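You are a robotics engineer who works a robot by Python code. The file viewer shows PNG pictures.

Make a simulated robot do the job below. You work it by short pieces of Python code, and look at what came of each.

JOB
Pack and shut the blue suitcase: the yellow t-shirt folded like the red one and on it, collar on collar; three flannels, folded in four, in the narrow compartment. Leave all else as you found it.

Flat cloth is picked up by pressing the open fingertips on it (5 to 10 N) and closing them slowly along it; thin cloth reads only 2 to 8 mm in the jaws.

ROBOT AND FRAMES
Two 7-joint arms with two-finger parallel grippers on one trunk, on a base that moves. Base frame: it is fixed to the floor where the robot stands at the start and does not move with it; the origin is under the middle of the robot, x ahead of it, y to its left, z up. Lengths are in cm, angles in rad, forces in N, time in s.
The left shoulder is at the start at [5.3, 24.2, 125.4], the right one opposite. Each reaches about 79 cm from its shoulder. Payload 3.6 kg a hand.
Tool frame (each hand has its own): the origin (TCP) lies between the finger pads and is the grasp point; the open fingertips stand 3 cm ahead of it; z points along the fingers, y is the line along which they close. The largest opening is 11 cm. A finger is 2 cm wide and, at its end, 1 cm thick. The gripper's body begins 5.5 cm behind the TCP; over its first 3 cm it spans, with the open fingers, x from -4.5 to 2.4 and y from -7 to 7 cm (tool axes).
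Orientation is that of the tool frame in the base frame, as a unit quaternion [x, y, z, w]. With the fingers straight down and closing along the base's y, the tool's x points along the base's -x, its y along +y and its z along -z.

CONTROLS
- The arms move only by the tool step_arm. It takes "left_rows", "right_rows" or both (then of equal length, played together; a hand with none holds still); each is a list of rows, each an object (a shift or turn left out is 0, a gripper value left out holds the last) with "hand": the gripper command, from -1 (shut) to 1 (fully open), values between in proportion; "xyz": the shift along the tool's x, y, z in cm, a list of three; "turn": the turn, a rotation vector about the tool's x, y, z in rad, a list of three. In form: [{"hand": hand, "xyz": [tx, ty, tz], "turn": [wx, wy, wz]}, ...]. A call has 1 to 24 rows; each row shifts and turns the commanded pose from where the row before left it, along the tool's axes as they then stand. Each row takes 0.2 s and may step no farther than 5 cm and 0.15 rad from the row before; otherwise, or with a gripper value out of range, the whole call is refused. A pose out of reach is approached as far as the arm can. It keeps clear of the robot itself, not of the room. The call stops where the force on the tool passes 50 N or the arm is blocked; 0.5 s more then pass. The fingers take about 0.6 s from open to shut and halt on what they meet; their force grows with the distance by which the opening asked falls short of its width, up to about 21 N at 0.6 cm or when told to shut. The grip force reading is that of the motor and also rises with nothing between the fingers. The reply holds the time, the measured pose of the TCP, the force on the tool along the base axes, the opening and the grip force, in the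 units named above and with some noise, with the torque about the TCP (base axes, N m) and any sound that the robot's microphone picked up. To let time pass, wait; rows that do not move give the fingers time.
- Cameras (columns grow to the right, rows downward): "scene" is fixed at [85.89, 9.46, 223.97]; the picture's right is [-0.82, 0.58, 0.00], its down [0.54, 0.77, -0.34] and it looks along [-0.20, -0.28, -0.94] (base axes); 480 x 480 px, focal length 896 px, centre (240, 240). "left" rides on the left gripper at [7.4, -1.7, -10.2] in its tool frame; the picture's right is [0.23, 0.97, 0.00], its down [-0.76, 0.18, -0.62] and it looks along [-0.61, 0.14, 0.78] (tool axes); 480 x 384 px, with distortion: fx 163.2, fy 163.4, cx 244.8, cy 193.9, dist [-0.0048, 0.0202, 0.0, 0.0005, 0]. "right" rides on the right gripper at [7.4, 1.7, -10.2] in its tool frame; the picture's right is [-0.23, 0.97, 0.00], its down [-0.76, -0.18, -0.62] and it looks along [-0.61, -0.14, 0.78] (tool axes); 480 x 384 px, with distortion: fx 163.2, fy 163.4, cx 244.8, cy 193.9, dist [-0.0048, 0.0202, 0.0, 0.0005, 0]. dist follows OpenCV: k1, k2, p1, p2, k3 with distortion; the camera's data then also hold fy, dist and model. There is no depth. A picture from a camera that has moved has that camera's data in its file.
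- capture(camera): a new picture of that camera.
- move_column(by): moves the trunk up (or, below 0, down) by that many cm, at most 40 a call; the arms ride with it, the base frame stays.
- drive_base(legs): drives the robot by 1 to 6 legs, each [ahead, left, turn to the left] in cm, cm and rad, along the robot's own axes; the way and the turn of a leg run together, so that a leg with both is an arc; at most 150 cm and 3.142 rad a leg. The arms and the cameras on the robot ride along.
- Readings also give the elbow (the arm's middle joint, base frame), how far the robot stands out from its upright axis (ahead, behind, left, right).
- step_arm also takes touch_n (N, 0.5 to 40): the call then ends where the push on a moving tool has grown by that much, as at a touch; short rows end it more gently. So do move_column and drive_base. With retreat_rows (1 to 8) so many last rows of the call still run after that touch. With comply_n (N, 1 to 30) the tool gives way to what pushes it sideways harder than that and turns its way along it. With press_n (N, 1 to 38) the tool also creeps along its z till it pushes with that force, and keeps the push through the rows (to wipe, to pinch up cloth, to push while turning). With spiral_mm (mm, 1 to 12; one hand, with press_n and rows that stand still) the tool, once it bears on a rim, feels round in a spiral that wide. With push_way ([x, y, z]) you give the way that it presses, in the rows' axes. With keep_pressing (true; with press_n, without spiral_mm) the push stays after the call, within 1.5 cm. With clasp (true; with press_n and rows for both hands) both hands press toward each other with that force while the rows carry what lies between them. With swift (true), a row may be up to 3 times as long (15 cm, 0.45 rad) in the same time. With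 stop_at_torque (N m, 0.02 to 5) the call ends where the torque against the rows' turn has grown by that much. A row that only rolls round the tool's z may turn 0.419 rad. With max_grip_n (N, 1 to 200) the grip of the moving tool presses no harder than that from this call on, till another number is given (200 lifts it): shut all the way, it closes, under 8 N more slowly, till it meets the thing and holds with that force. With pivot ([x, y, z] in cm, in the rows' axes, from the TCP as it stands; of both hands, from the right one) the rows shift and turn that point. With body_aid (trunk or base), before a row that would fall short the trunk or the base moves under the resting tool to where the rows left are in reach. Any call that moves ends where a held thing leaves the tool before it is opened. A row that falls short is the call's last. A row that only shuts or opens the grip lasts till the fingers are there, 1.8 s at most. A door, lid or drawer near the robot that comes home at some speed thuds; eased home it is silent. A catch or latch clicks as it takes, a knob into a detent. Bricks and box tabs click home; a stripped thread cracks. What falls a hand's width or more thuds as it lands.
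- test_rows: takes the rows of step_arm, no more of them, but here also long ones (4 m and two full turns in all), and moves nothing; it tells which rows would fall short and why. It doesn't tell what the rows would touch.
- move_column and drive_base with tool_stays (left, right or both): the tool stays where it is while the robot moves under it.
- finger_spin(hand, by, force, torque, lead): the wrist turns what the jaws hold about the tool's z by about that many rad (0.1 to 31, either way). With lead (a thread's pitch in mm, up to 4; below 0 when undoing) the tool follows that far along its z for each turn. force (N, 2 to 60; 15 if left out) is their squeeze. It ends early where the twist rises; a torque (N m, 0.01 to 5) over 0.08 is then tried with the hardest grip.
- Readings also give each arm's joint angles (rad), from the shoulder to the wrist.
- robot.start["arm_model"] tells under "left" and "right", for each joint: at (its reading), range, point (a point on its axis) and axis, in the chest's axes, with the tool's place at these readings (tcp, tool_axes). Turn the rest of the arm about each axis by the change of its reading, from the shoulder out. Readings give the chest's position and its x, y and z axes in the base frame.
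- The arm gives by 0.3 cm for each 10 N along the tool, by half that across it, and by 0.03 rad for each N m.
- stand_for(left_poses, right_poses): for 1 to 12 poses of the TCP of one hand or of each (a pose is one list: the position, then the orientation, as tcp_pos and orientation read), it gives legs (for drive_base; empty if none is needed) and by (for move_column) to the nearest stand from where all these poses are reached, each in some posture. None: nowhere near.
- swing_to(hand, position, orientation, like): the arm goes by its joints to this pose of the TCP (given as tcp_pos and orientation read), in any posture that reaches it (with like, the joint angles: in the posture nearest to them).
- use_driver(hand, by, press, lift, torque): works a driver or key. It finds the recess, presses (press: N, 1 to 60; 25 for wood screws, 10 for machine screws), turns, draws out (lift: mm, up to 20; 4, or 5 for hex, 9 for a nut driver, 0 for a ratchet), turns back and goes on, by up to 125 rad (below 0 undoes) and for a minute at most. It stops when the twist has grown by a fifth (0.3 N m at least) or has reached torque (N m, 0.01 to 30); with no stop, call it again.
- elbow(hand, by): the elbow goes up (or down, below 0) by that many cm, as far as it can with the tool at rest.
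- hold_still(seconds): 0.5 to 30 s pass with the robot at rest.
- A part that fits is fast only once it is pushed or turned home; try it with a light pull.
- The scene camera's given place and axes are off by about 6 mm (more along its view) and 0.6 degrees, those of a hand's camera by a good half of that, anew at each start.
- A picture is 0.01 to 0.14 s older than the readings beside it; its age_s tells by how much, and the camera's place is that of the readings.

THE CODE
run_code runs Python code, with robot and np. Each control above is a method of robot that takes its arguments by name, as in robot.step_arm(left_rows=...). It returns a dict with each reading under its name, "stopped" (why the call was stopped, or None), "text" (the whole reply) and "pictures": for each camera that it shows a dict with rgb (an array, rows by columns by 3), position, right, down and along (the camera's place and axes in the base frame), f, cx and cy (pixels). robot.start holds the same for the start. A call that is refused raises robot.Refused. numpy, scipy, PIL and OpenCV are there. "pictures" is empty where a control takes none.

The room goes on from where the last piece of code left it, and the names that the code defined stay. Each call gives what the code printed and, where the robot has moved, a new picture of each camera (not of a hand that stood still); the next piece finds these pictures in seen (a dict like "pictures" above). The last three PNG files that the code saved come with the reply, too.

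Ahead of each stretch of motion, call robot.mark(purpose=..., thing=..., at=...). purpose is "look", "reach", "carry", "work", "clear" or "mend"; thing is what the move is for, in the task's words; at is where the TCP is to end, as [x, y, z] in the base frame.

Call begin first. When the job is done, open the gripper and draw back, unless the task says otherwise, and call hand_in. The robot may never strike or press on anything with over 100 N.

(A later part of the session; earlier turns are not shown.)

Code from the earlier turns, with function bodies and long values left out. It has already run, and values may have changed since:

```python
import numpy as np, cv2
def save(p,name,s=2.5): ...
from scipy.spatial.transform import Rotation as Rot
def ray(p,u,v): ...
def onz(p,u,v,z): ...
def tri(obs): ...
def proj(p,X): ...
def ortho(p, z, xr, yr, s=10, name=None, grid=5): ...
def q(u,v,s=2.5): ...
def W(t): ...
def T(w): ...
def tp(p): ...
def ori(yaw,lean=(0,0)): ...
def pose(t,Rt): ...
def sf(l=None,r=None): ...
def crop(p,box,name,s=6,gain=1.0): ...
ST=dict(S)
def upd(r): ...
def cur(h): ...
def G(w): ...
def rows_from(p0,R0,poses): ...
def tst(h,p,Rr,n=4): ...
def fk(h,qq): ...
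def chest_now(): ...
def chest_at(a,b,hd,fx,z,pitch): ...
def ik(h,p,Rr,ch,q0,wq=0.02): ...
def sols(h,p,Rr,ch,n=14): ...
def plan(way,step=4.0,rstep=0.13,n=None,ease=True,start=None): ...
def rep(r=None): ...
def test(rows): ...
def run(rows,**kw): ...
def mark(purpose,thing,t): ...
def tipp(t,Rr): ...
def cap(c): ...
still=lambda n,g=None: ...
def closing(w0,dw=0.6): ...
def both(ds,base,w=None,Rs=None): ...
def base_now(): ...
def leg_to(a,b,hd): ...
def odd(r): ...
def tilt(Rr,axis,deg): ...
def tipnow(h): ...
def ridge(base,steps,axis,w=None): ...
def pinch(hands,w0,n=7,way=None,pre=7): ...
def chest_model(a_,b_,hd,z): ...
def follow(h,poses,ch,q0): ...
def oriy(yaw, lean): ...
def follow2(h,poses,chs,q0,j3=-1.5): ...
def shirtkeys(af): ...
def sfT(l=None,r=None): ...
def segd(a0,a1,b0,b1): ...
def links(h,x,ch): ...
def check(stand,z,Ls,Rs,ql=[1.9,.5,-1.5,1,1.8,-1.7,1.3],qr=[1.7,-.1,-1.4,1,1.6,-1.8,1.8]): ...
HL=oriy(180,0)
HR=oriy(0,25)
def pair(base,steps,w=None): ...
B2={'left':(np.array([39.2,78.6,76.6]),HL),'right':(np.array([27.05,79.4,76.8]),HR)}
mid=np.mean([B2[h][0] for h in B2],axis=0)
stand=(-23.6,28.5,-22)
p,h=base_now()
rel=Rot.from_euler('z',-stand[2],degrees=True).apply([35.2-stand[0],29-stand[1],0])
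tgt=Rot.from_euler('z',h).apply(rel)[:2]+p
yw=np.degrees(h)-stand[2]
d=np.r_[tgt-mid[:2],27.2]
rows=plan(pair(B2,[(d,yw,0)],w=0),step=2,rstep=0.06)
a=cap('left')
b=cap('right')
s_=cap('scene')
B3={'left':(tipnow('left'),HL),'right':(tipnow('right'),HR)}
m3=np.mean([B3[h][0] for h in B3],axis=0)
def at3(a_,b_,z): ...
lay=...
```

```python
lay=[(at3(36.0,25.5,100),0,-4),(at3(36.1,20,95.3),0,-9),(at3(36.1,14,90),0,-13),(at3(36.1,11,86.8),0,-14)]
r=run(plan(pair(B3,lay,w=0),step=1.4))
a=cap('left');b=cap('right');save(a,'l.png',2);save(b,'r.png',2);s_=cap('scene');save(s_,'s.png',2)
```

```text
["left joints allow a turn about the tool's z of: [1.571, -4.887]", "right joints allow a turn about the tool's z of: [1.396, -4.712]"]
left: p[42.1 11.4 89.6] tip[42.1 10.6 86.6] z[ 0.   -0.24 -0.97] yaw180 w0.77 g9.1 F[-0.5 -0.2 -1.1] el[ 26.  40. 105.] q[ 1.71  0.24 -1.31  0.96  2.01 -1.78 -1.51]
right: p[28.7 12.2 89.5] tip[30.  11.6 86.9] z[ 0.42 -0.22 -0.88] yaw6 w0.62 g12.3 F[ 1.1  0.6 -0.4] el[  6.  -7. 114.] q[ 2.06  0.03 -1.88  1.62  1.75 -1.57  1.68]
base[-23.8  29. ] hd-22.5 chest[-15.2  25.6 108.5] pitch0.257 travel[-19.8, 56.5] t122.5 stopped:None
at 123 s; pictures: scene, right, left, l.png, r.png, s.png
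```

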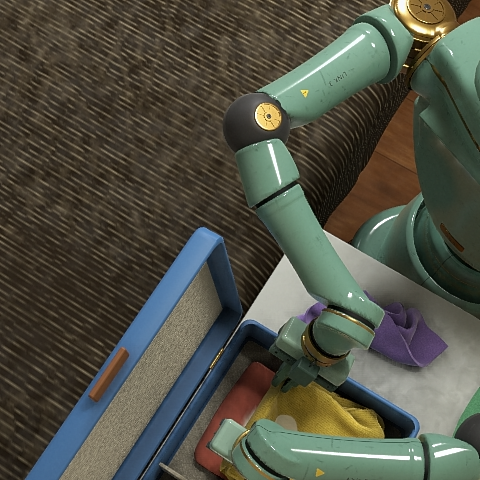

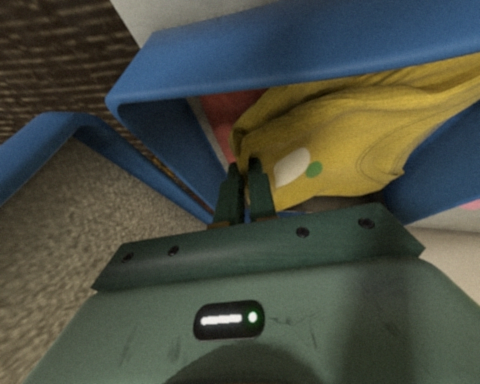

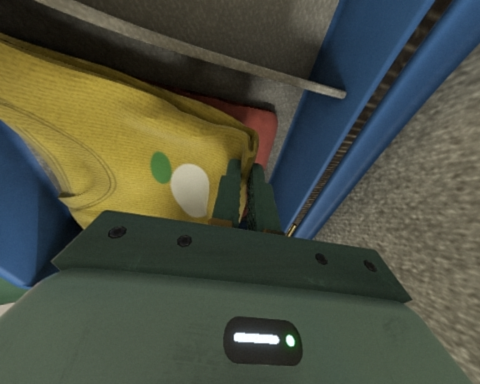

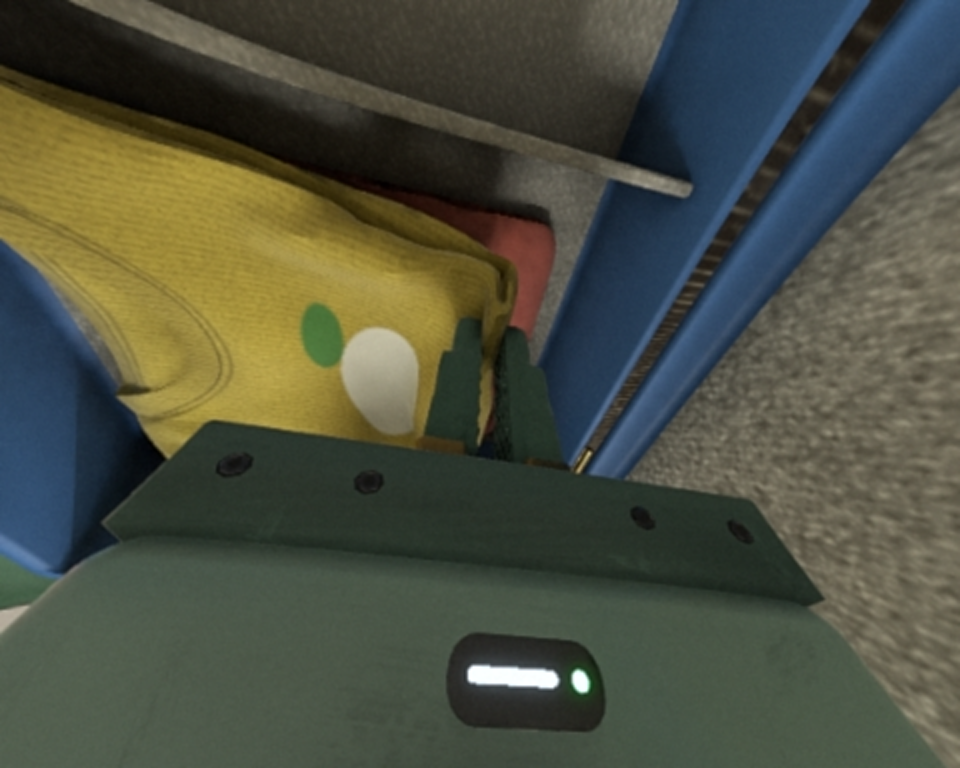

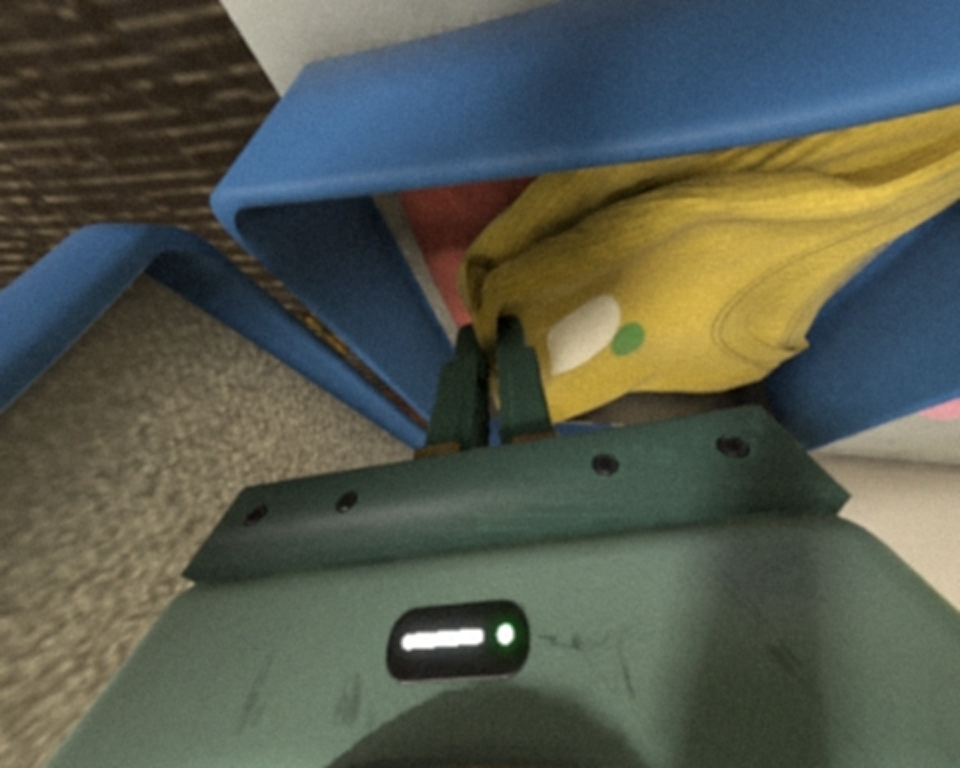

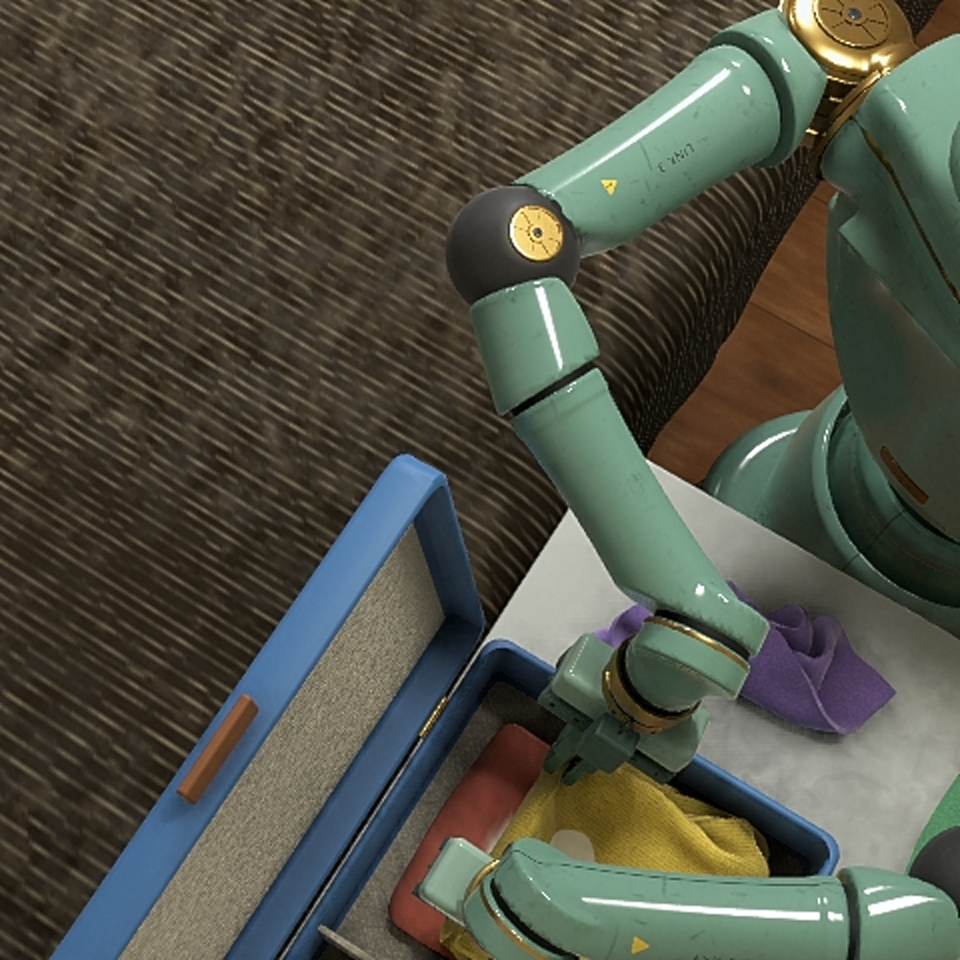

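```python
rep()
a=cap('left');b=cap('right')
print('collar near point',tri([(a,*q(117,396,2))]+[(cap('scene'),*q(768,850,2))]))
for z in (79,80,81): print(z,onz(a,*q(117,396,2),z).round(1),onz(b,*q(808,345,2),z).round(1))
ortho(a,80,(15,60),(-5,40),18,'oL.png',5);ortho(b,80,(15,60),(-5,40),18,'oR.png',5)
```

```text
left: p[42.1 11.4 89.6] tip[42.1 10.6 86.6] z[ 0.   -0.24 -0.97] yaw180 w0.77 g9.1 F[-0.5 -0.2 -1.1] el[ 26.  40. 105.] q[ 1.71  0.24 -1.31  0.96  2.01 -1.78 -1.51]
right: p[28.7 12.2 89.5] tip[30.  11.6 86.9] z[ 0.42 -0.22 -0.88] yaw6 w0.62 g12.3 F[ 1.1  0.6 -0.4] el[  6.  -7. 114.] q[ 2.06  0.03 -1.88  1.62  1.75 -1.57  1.68]
base[-23.8  29. ] hd-22.5 chest[-15.2  25.6 108.5] pitch0.257 travel[-19.8, 56.5] t122.5
collar near point (array([26.22, 30.14, 76.35]), [3.65, 3.65])
79 [31.5 30.4 79. ] [42.4 31.8 79. ]
80 [32.4 29.7 80. ] [40.9 30.8 80. ]
81 [33.3 28.9 81. ] [39.3 29.7 81. ]
at 123 s; pictures: oL.png, oR.png
```

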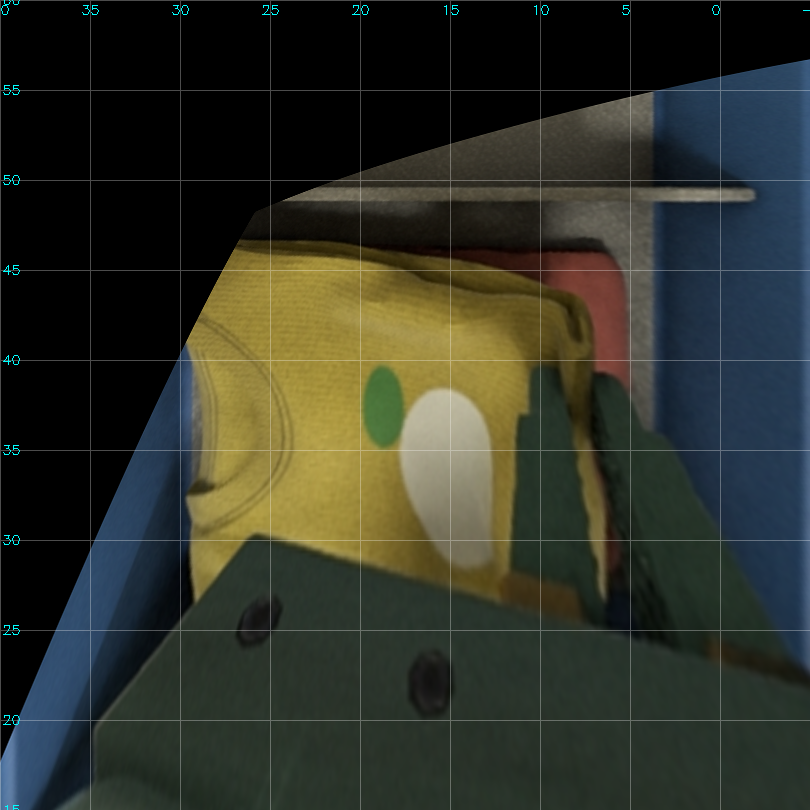

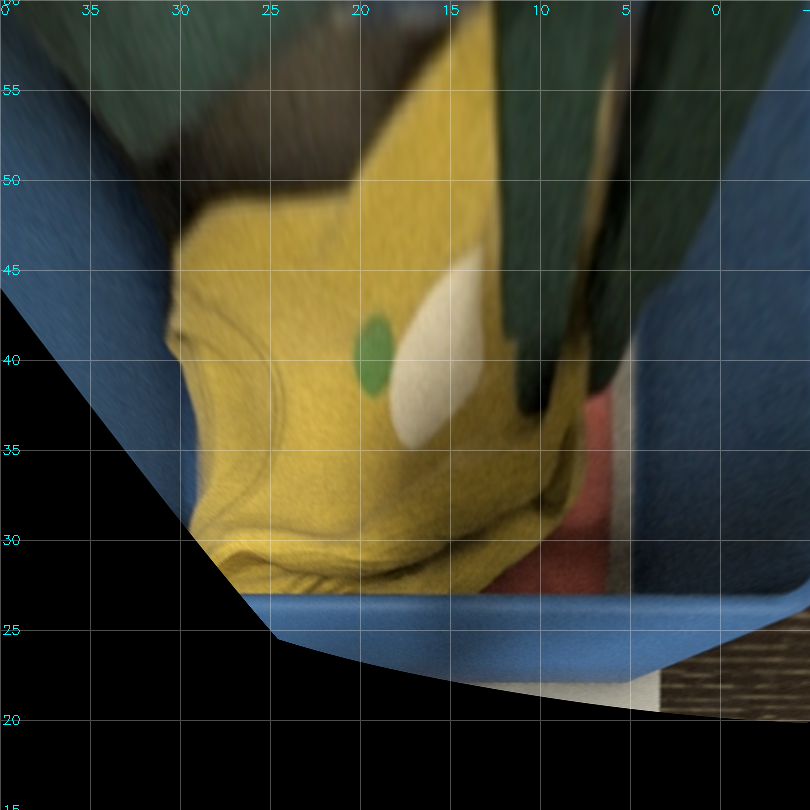

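```python
r=run(plan(pair(B3,[(at3(36.1,8.6,84.2),0,-14),(at3(36.1,6.7,82),0,-14)],w=0),step=1.2))
a=cap('left');ortho(a,80.3,(15,60),(-5,40),18,'oL.png',5)
```

```text
["left joints allow a turn about the tool's z of: [1.222, -4.887]", "right joints allow a turn about the tool's z of: [1.222, -4.538]"]
left: p[42.1  7.  84.8] tip[42.1  6.3 81.9] z[ 0.   -0.24 -0.97] yaw180 w0.77 g9.6 F[-0.2  0.1 -0.5] el[ 24.  34. 104.] q[ 1.66  0.04 -1.31  0.66  1.9  -1.66 -1.67]
right: p[28.8  7.8 84.8] tip[30.1  7.1 82.1] z[ 0.42 -0.22 -0.88] yaw6 w0.62 g11.8 F[0.8 0.6 0.2] el[  6. -11. 111.] q[ 1.97  0.13 -1.94  1.66  1.59 -1.49  1.64]
base[-23.8  29. ] hd-22.5 chest[-15.2  25.6 108.5] pitch0.257 travel[-19.8, 56.5] t125.0 stopped:None
at 125 s; pictures: scene, right, left, oL.png
```

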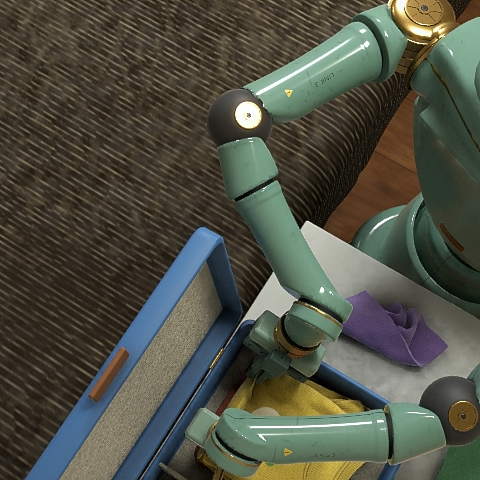

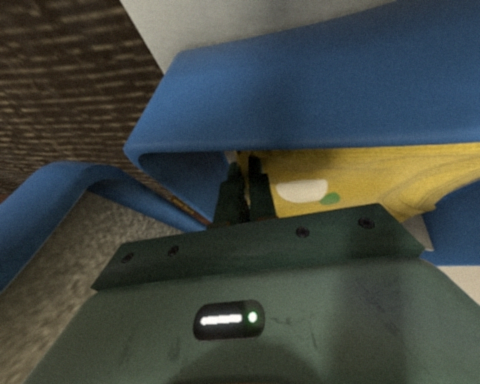

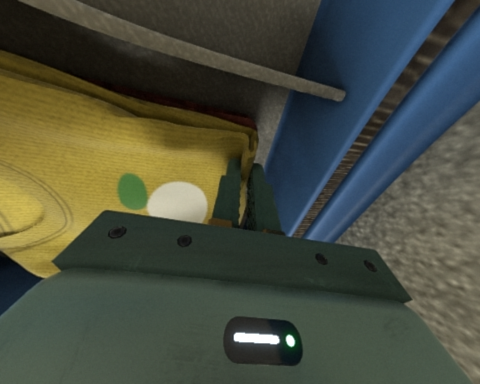

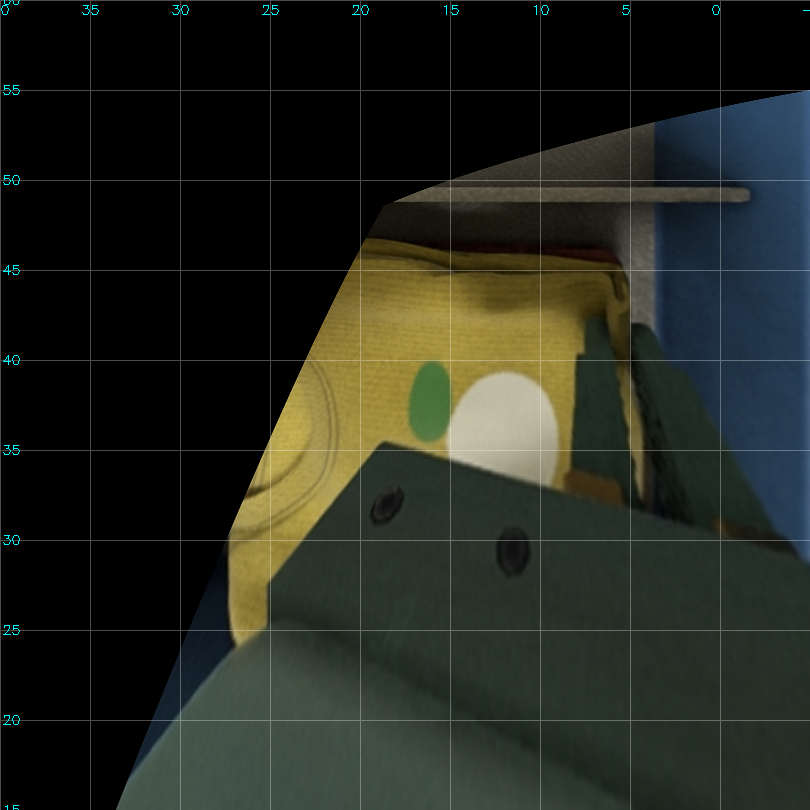

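```python
mark('clear','yellow t-shirt',(41,20,105))
rows=plan(pair(B3,[(at3(36.1,6.9,87),0,-14),(at3(35,16,101),0,0)],w=4),step=3)
for k in rows: rows[k]=still(2,G(3.4))+rows[k]
if test(rows): r=run(rows)
a=cap('left');b=cap('right')
ortho(a,80.3,(15,60),(-5,40),18,'oL.png',5);ortho(b,80.3,(15,60),(-5,40),18,'oR.png',5)
```

```text
test 11 rows: every row is in reach
["left joints allow a turn about the tool's z of: [2.094, -4.538]", "right joints allow a turn about the tool's z of: [2.094, -5.061]"]
left: p[ 41.2  15.5 103.9] tip[ 41.1  15.5 100.9] z[-0.01  0.   -1.  ] yaw-180 w3.98 g0.1 F[ 0.3 -0.4 -0.4] el[ 25.  38. 114.] q[ 2.01  0.17 -1.36  0.82  2.45 -2.4  -1.18]
right: p[ 27.7  16.4 103.8] tip[ 28.9  16.4 101.1] z[ 0.42  0.   -0.91] yaw-0 w4.01 g0.0 F[ 0.3  0.2 -0.1] el[  4.  -8. 121.] q[ 2.27  0.08 -1.66  1.58  2.09 -1.58  1.61]
base[-23.8  29. ] hd-22.5 chest[-15.2  25.6 108.5] pitch0.257 travel[-19.8, 56.5] t128.8 stopped:None
at 129 s; pictures: scene, right, left, oL.png, oR.png
```

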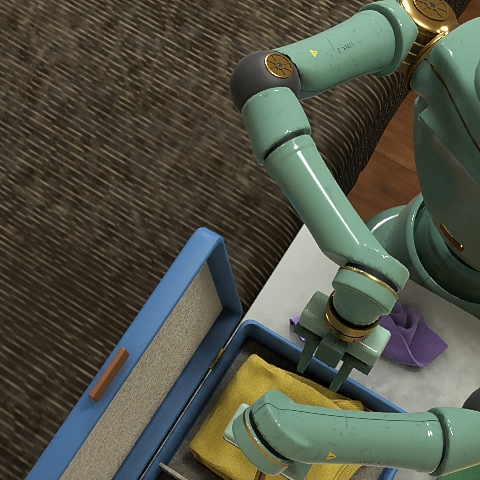

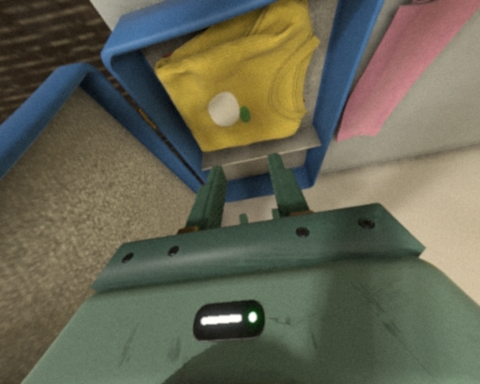

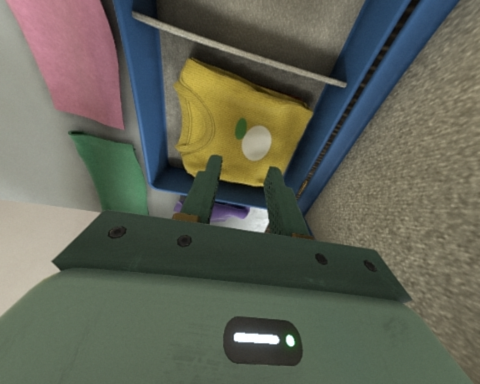

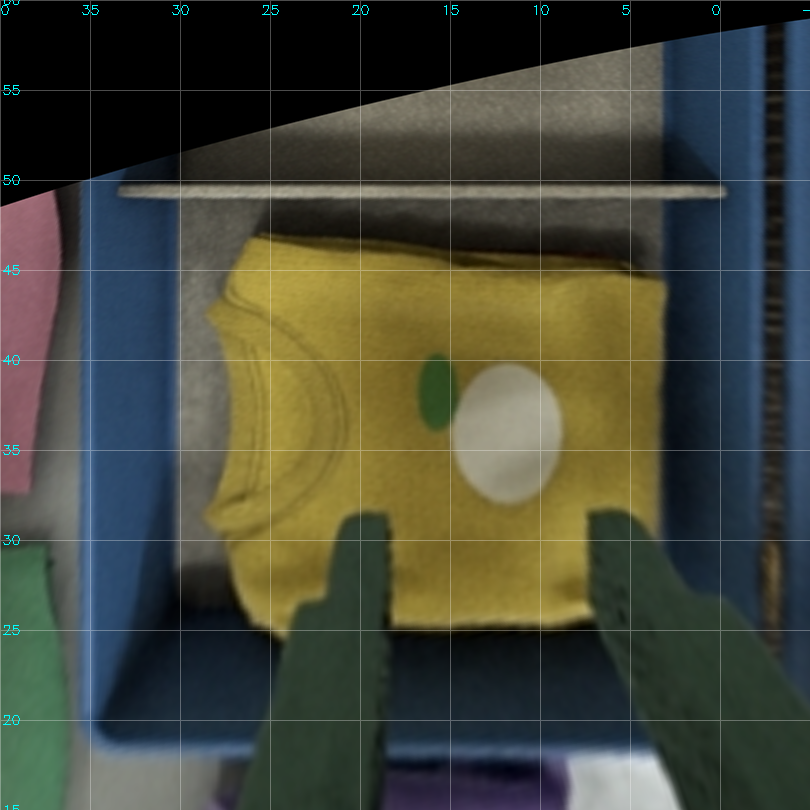

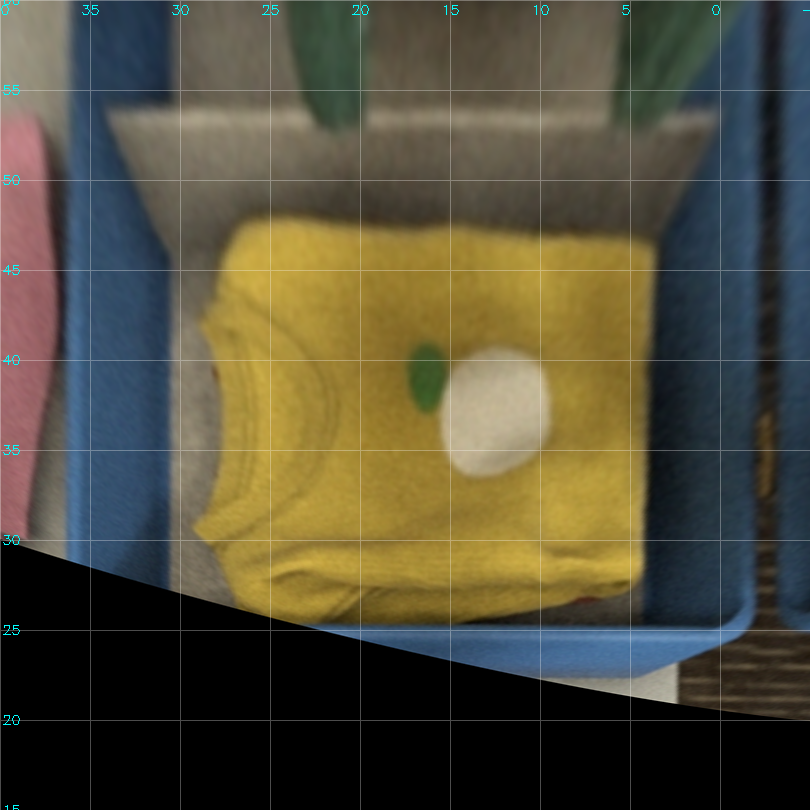

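```python
def check1(h,stand,z,Ps,q0):
    ch=chest_model(*stand,z);print(h,stand,z)
    for (x,e,el),(t,Rr) in zip(follow2(h,[(tipp(t,Rr),Rr) for t,Rr in Ps],[ch]*len(Ps),q0),Ps):
        print('  ',np.round(t,0),x.round(2),round(e,1),el.round(0))
GP=oriy(90,25);GC=oriy(0,25);GCt=tilt(GC,[1,0,0],-14)
qr=ST['right_joint angles']
for st,z in [((-23.5,42,5),103),((-23.5,44,8),103),((-23.5,44,8),100)]:
    check1('right',st,z,[((15.5,45,77),GP),((20,45,90),oriy(70,25)),((40,42,93),oriy(20,25)),((57.5,39,92),GC),((57.5,22,84),GCt),((57.5,5,80),GCt)],qr)
```

```text
right (-23.5, 42, 5) 103
   [16. 45. 77.] [ 1.61  0.57 -1.5   2.31  1.66 -1.48  0.68] 0.0 [20.  7. 95.]
   [20 45 90] [ 2.1   0.55 -1.5   2.24  2.   -1.46  1.02] 0.0 [ 20.   8. 108.]
   [40 42 93] [ 2.09  0.41 -1.5   1.63  1.95 -1.76  1.51] 0.0 [ 22.  12. 108.]
   [58. 39. 92.] [ 2.05 -0.16 -1.5   0.19  1.83 -1.58  0.92] 0.3 [ 21.  29. 107.]
   [58. 22. 84.] [ 1.92 -0.03 -1.5   0.03  1.64 -1.52  0.6 ] 2.2 [ 22.  26. 103.]
   [58.  5. 80.] [ 1.85  0.26 -1.5   0.03  1.71 -1.33  0.23] 2.1 [ 23.  16. 101.]
right (-23.5, 44, 8) 103
   [16. 45. 77.] [ 1.61  0.72 -1.5   2.41  1.65 -1.45  0.67] 0.0 [20.  7. 95.]
   [20 45 90] [ 2.11  0.7  -1.5   2.34  2.02 -1.47  1.02] 0.0 [ 20.   8. 108.]
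   [40 42 93] [ 2.1   0.56 -1.5   1.73  1.96 -1.77  1.53] 0.0 [ 22.  12. 108.]
   [58. 39. 92.] [ 2.04  0.15 -1.5   0.65  1.82 -1.66  1.14] 0.0 [ 24.  24. 107.]
   [58. 22. 84.] [ 1.88  0.52 -1.5   0.99  1.58 -1.66  1.08] 0.0 [ 23.  13. 102.]
   [58.  5. 80.] [ 1.81  0.77 -1.5   0.88  1.56 -1.39  0.66] 0.0 [ 20.   6. 100.]
right (-23.5, 44, 8) 100
   [16. 45. 77.] [ 1.77  0.72 -1.5   2.47  1.74 -1.46  0.75] 0.0 [22.  7. 95.]
   [20 45 90] [ 2.28  0.7  -1.5   2.34  2.14 -1.46  1.03] 0.0 [ 21.   8. 108.]
   [40 42 93] [ 2.22  0.56 -1.5   1.75  2.05 -1.82  1.56] 0.0 [ 23.  12. 107.]
   [58. 39. 92.] [ 2.14  0.2  -1.5   0.74  1.88 -1.74  1.22] 0.0 [ 25.  23. 106.]
   [58. 22. 84.] [ 1.98  0.57 -1.5   1.08  1.65 -1.75  1.14] 0.0 [ 24.  12. 101.]
   [58.  5. 80.] [ 1.9   0.84 -1.5   1.    1.6  -1.48  0.73] 0.0 [20.  4. 99.]
at 129 s; pictures: none, as the robot has not moved
```

```python
mark('reach','green flannel',(15.5,44,80))
lg=leg_to(-23.8,44,8);print(lg)
r=upd(robot.drive_base(legs=[lg]));odd(r);rep(r)
PL=oriy(180,-15)
rows=plan({'left':[(tipp((39,68,101),PL),PL,5)],'right':[(tipp((16,44,91),GP),GP,6.5)]})
if test(rows): r=run(rows)
a=cap('left');b=cap('right');s_=cap('scene')
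ortho(b,77.3,(-5,45),(25,70),18,'oR.png',5);ortho(a,77.3,(0,65),(25,80),14,'oL.png',5);ortho(s_,80.3,(0,55),(-5,40),18,'oS.png',5)
```

```text
[-1.888232523470151, 15.052681299980243, 0.5315614096142535]
['stands out: [74.0, 29.0, 34.0, 31.0]']
left: p[ 39.1  65.6 103.9] tip[ 39.   65.6 100.9] z[-0. -0. -1.] yaw-149 w3.98 g0.0 F[ 0.5  0.1 -0.3] el[ 14.  77. 114.] q[ 2.01  0.17 -1.36  0.81  2.45 -2.4  -1.18]
right: p[ 27.   59.5 103.8] tip[ 28.1  60.1 101.1] z[ 0.36  0.21 -0.91] yaw31 w4.01 g0.1 F[ 0.5  0.6 -0.6] el[ 19.  26. 121.] q[ 2.27  0.08 -1.66  1.58  2.09 -1.58  1.61]
base[-23.3  44.4] hd8.4 chest[-14.6  45.5 108.5] pitch0.257 travel[-19.8, 56.5] t131.0 stopped:None
test 10 rows: every row is in reach
["left joints allow a turn about the tool's z of: [1.571, -5.411]", "right joints allow a turn about the tool's z of: [3.316, -4.363]"]
left: p[ 38.3  68.  103.9] tip[ 39.1  67.9 101. ] z[ 0.26 -0.   -0.97] yaw-180 w4.99 g0.0 F[-0.2 -0.4 -0.9] el[ 12.  83. 110.] q[ 1.86  0.39 -1.13  1.29  2.12 -2.28 -1.64]
right: p[16.  42.7 93.7] tip[16. 44. 91.] z[ 0.    0.43 -0.9 ] yaw90 w6.5 g0.0 F[ 0.7  0.1 -0.6] el[ 18.   6. 109.] q[ 1.86  0.78 -1.48  2.36  1.99 -1.42  0.58]
base[-23.3  44.4] hd8.4 chest[-14.6  45.5 108.5] pitch0.257 travel[-19.8, 56.5] t133.5 stopped:None
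at 133 s; pictures: scene, right, left, oR.png, oL.png, oS.png
```

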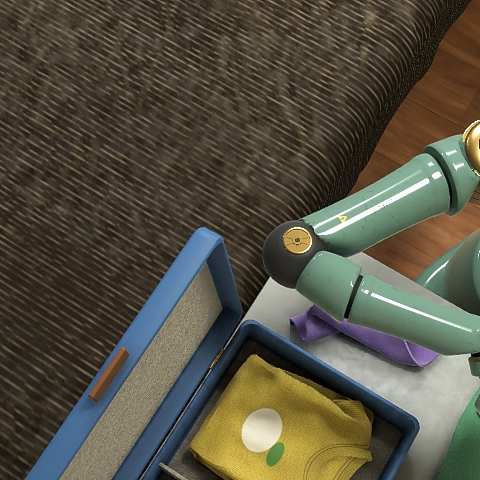

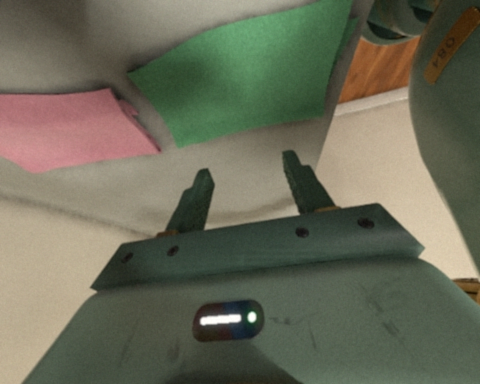

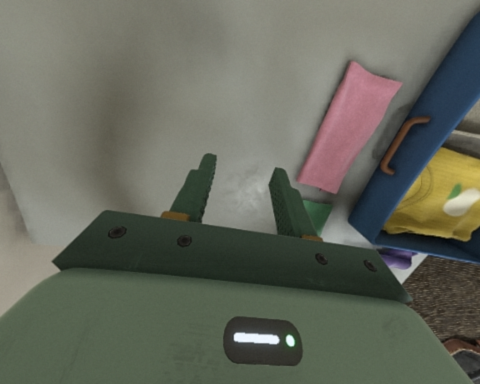

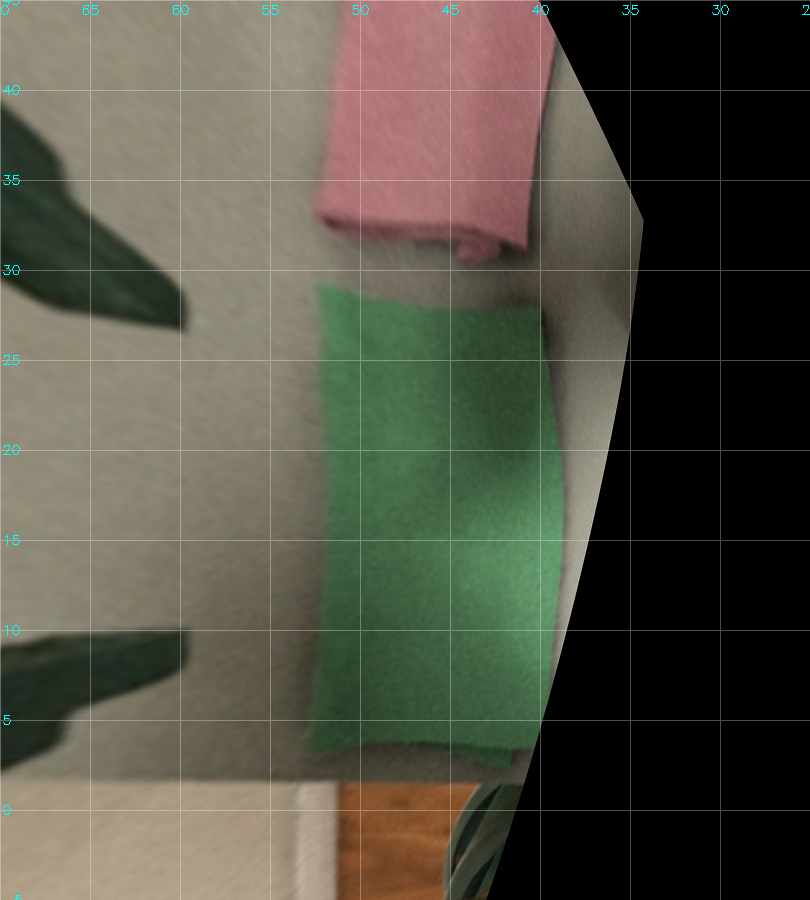

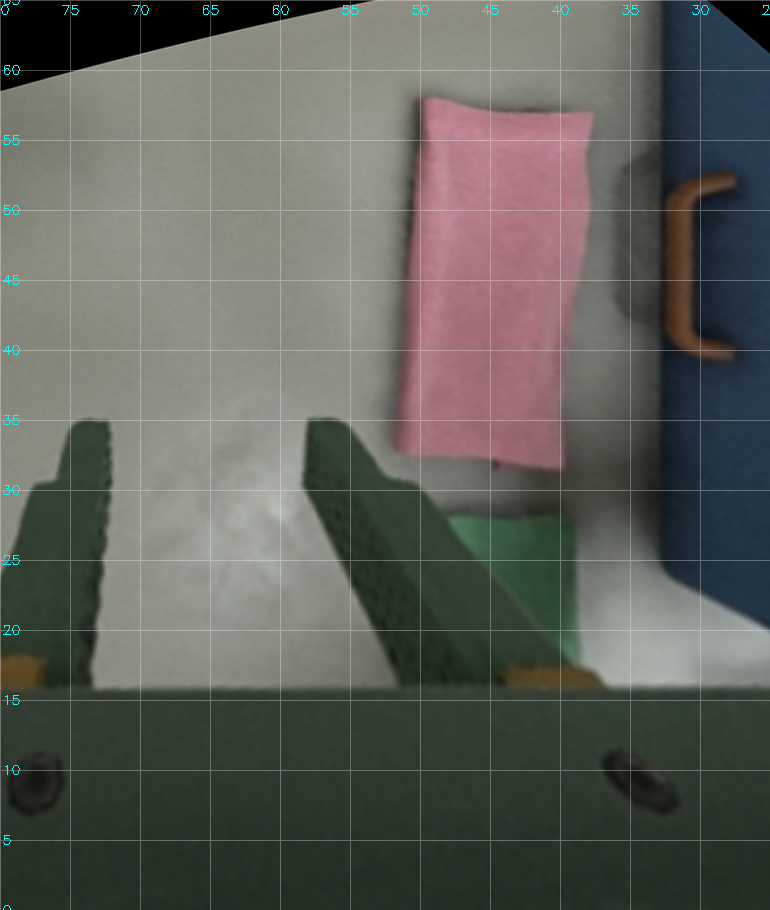

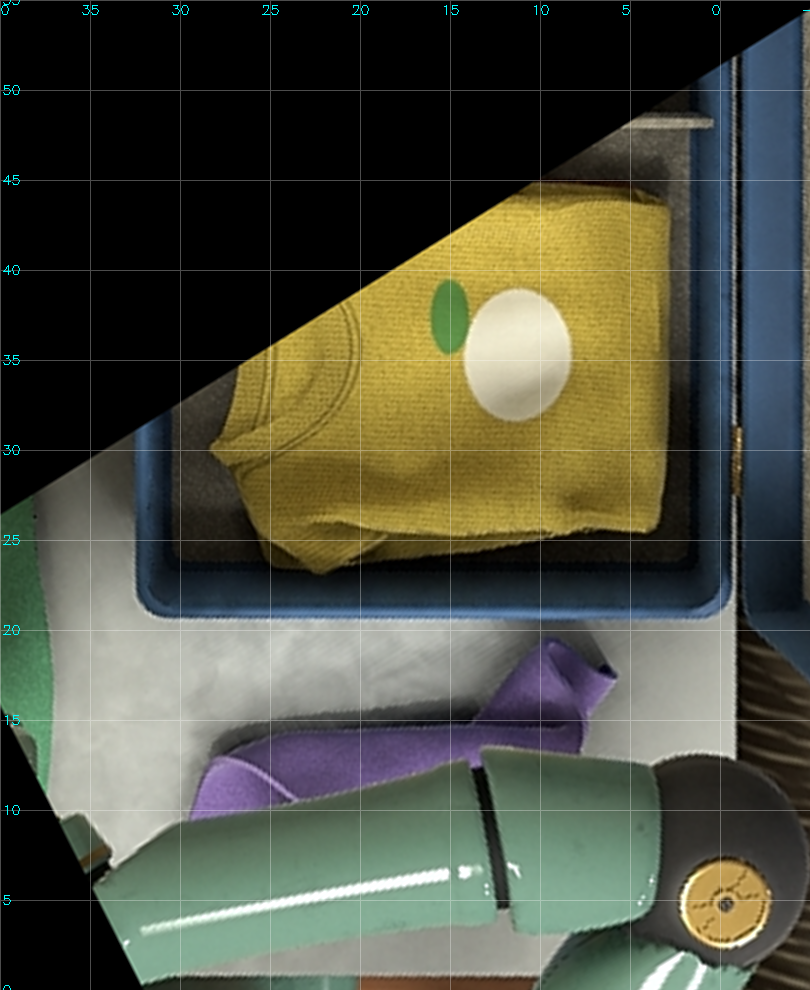

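```python
def go1(h,pts,step=3,w=None,rstep=0.13,pre=None,dry=False,**kw):
    rows=plan({h:[(tipp(p[0],p[1]),p[1],p[2] if len(p)>2 else w) for p in pts]},step=step,rstep=rstep)
    if pre: rows[h+'_rows']=pre+rows[h+'_rows']
    if test(rows) and not dry: return run(rows,**kw)
r=go1('right',[((15.2,46.0,81),GP),((15.2,46.1,77.9),GP)],w=6.5)
r=run({'right_rows':still(8)+closing(6.5)},press_n=8,push_way=[0.42,0,0.91])
b=cap('right');save(b,'r.png',2.5)
```

```text
test 6 rows: every row is in reach
["right joints allow a turn about the tool's z of: [2.443, -3.491]"]
left: p[ 38.3  67.9 103.9] tip[ 39.1  67.9 101. ] z[ 0.26 -0.   -0.97] yaw-180 w4.99 g0.2 F[-0.  -0.6 -0.9] el[ 12.  83. 110.] q[ 1.86  0.39 -1.13  1.29  2.12 -2.28 -1.64]
right: p[15.2 44.8 80.6] tip[15.1 46.  77.9] z[-0.    0.42 -0.91] yaw90 w6.5 g0.1 F[ 0.4 -0.2 -0.8] el[ 18.   8. 100.] q[ 1.52  0.69 -1.64  2.28  1.5  -1.3   0.57]
base[-23.3  44.4] hd8.4 chest[-14.6  45.5 108.5] pitch0.257 travel[-19.8, 56.5] t135.0 stopped:None
["right joints allow a turn about the tool's z of: [2.443, -4.189]"]
left: p[ 38.2  67.9 104. ] tip[ 39.   67.9 101.1] z[ 0.26 -0.   -0.97] yaw-180 w4.99 g0.0 F[-0.2 -0.6 -0.7] el[ 12.  83. 110.] q[ 1.86  0.39 -1.13  1.29  2.12 -2.28 -1.64]
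right: p[15.1 44.7 79.6] tip[15.1 46.  76.9] z[ 0.    0.42 -0.91] yaw90 w0.96 g21.1 F[1.3 0.8 8.2] el[17.  8. 99.] q[ 1.49  0.69 -1.64  2.27  1.47 -1.29  0.56]
base[-23.3  44.4] hd8.4 chest[-14.6  45.5 108.5] pitch0.257 travel[-19.8, 56.5] t141.0 stopped:None
at 141 s; pictures: scene, right, r.png
```

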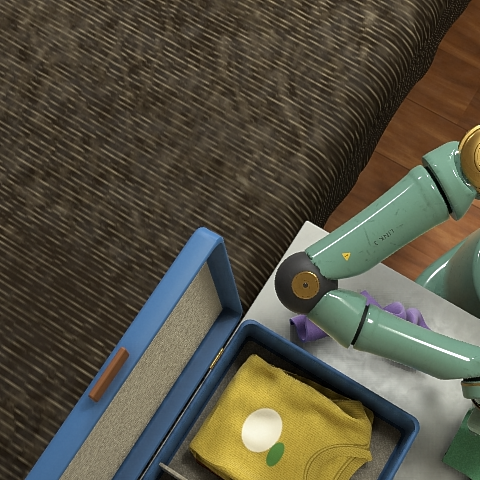

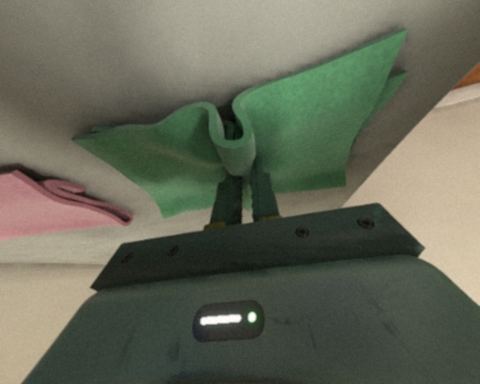

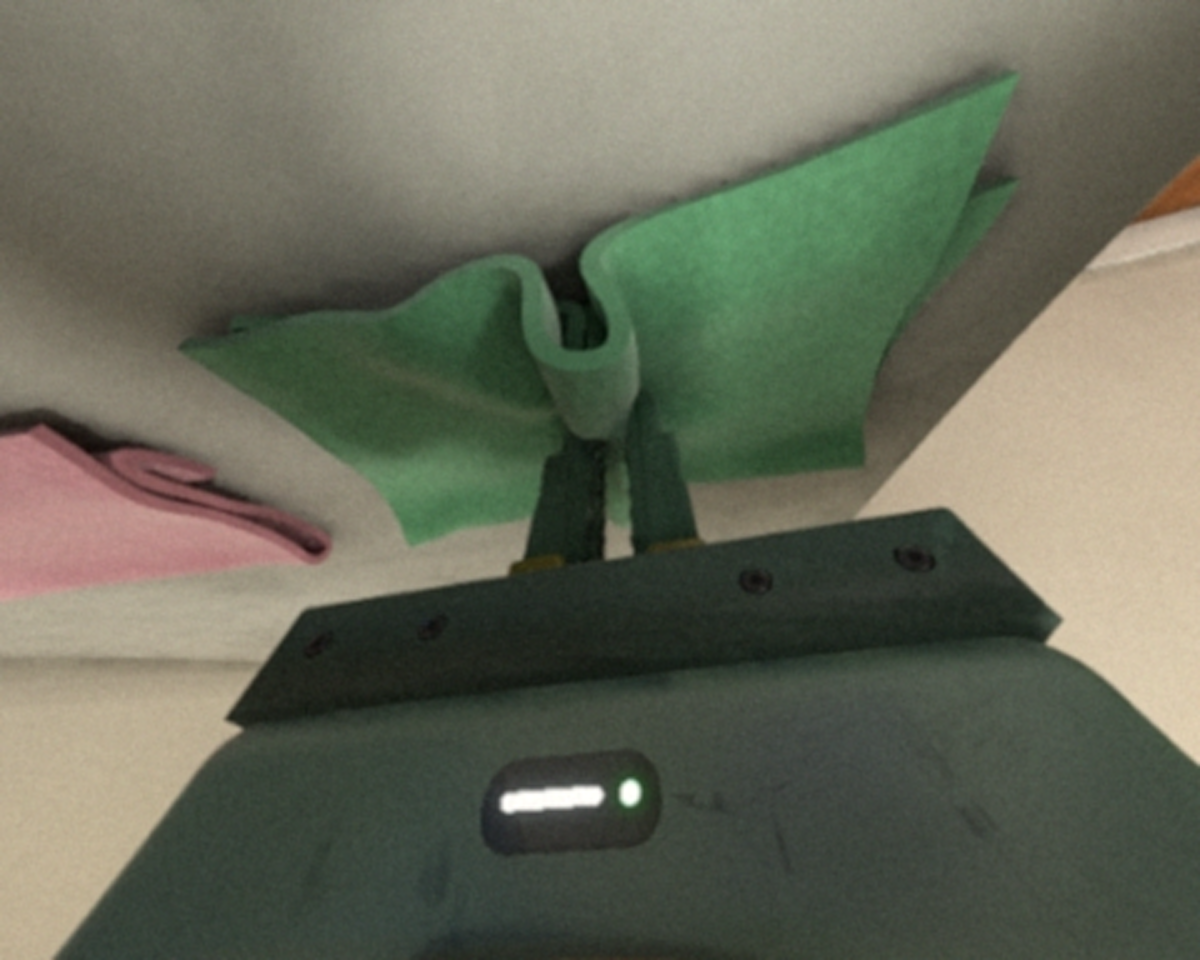

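```python
ims=np.mean([cap('right')['rgb'].astype(float) for _ in range(6)],axis=0)
bb=dict(b);bb['rgb']=(255*(ims/255)**0.7).astype(np.uint8)
crop(bb,(170,80,300,230),'c1.png',7,1.1)
```

```text
at 141 s; pictures: c1.png
```

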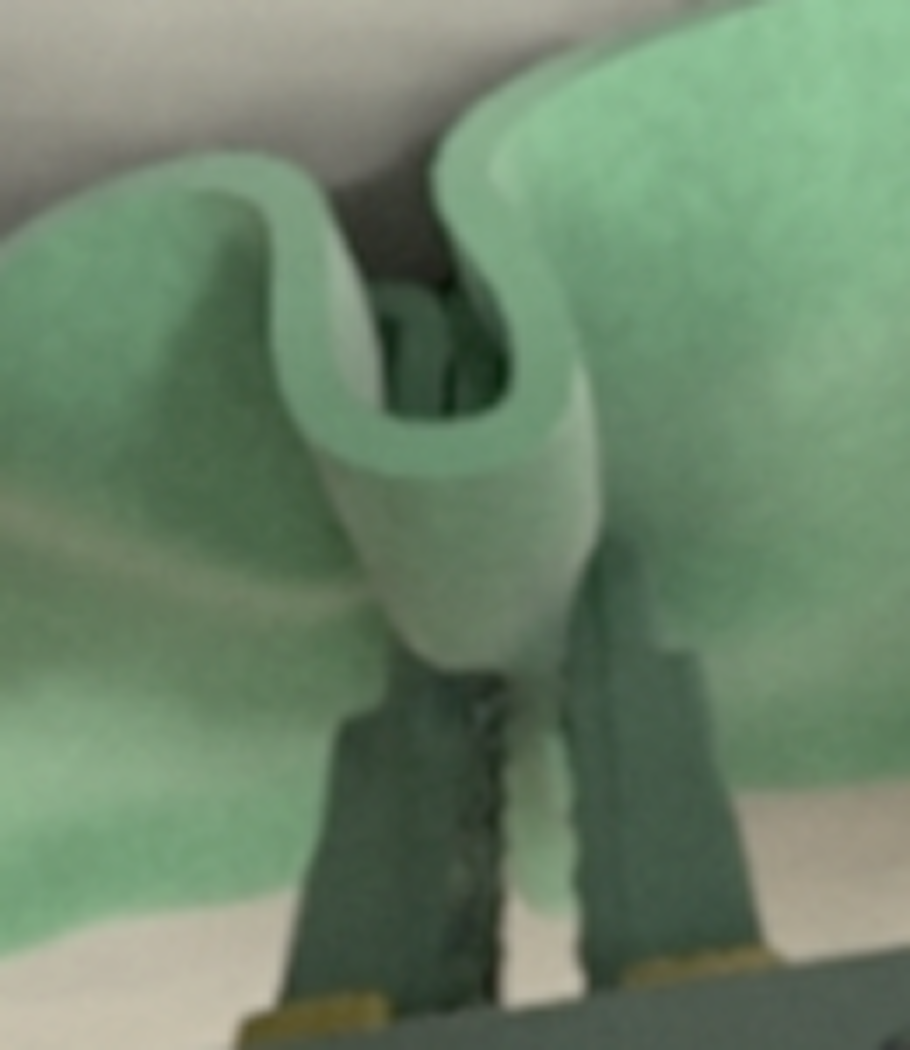

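```python
mark('carry','green flannel',(56,6,83))
r=go1('right',[((15.3,46,83),GP)],w=0,step=1.5)
b=cap('right');save(b,'r.png',2.5)
```

```text
test 5 rows: every row is in reach
["right joints allow a turn about the tool's z of: [2.269, -3.665]"]
left: p[ 38.3  67.9 104. ] tip[ 39.1  67.9 101.1] z[ 0.26 -0.   -0.97] yaw-180 w4.99 g0.0 F[ 0.1 -0.8 -0.9] el[ 12.  83. 110.] q[ 1.86  0.39 -1.13  1.29  2.12 -2.28 -1.64]
right: p[15.3 44.9 85.4] tip[15.3 46.1 82.7] z[-0.01  0.42 -0.91] yaw90 w0.91 g21.3 F[ 0.4 -0.2 -1.1] el[ 18.   8. 103.] q[ 1.64  0.69 -1.59  2.32  1.67 -1.35  0.61]
base[-23.3  44.4] hd8.4 chest[-14.6  45.5 108.5] pitch0.257 travel[-19.8, 56.5] t143.1 stopped:None
at 143 s; pictures: scene, right, r.png
```

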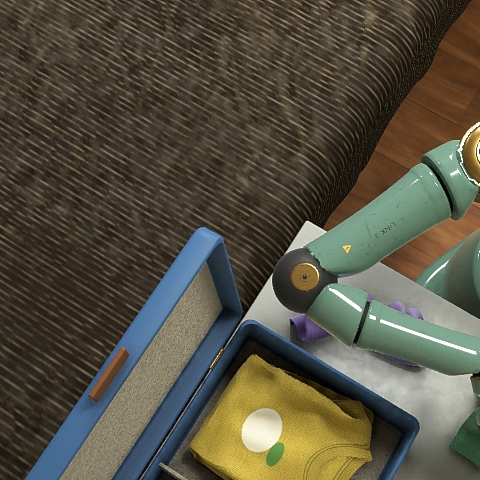

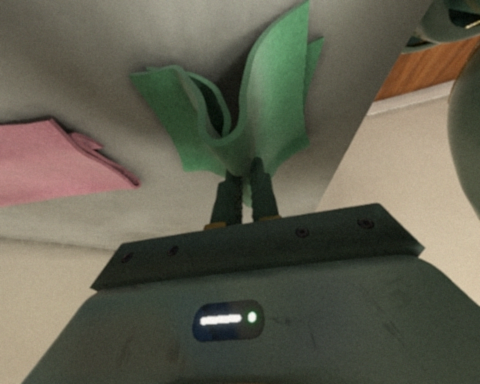

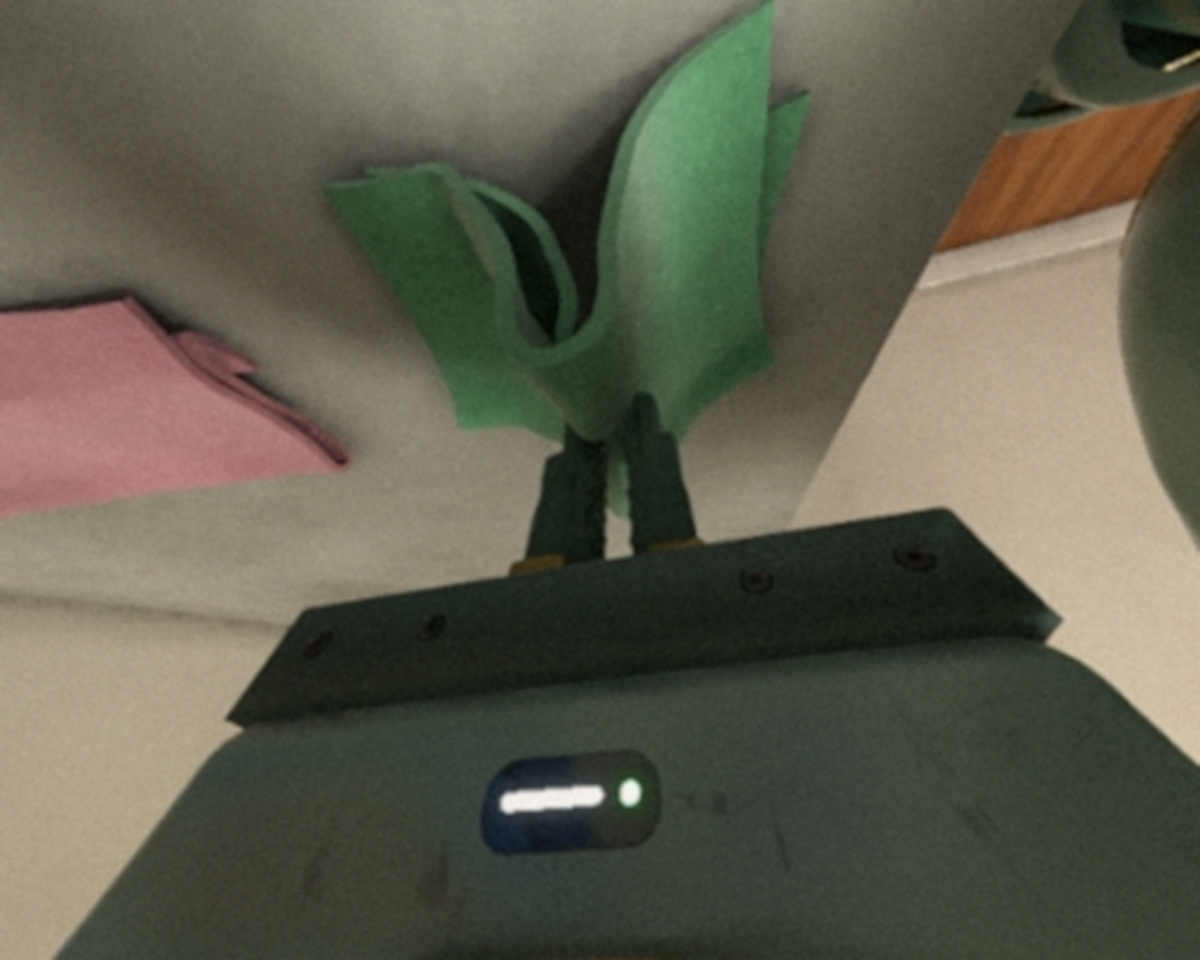

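```python
r=go1('right',[((17,46,91),GP),((30,46,96),oriy(55,25)),((49,43,97),GC)],w=0,step=3,rstep=0.11)
r=upd(robot.move_column(by=-6));odd(r);rep(r)
b=cap('right');save(b,'r.png',2.5)
ortho(b,77.1,(40,80),(-5,55),16,'oR.png',5)
```

```text
test 20 rows: every row is in reach
["right joints allow a turn about the tool's z of: [1.571, -4.538]"]
left: p[ 38.3  67.9 103.9] tip[ 39.1  67.9 101. ] z[ 0.26 -0.   -0.97] yaw-180 w4.99 g0.1 F[ 0.2 -0.4 -0.9] el[ 12.  83. 110.] q[ 1.86  0.39 -1.13  1.29  2.12 -2.28 -1.64]
right: p[47.7 42.9 99.7] tip[49.  42.9 97. ] z[ 0.42 -0.   -0.91] yaw0 w0.89 g20.1 F[ 0.2  0.6 -0.5] el[ 21.  21. 115.] q[ 2.08  0.26 -1.72  1.11  1.95 -1.63  1.49]
base[-23.3  44.4] hd8.4 chest[-14.6  45.5 108.5] pitch0.257 travel[-19.8, 56.5] t147.7 stopped:None
['stands out: [73.0, 29.0, 43.0, 39.0]']
left: p[38.1 67.9 98.1] tip[38.9 67.9 95.2] z[ 0.26 -0.   -0.96] yaw-180 w4.99 g0.2 F[ 0.3 -0.3 -0.8] el[ 13.  86. 106.] q[ 2.    0.48 -1.23  1.44  2.19 -2.22 -1.57]
right: p[47.7 42.9 93.9] tip[49.  42.9 91.2] z[ 0.43 -0.   -0.9 ] yaw0 w0.89 g20.4 F[ 0.2  0.9 -0.7] el[ 24.  19. 106.] q[ 2.02  0.34 -1.46  1.29  1.84 -1.87  1.67]
base[-23.4  44.4] hd8.4 chest[-12.1  45.9 102.5] pitch0.333 travel[-13.8, 62.5] t149.1 stopped:None
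at 149 s; pictures: scene, right, left, r.png, oR.png
```

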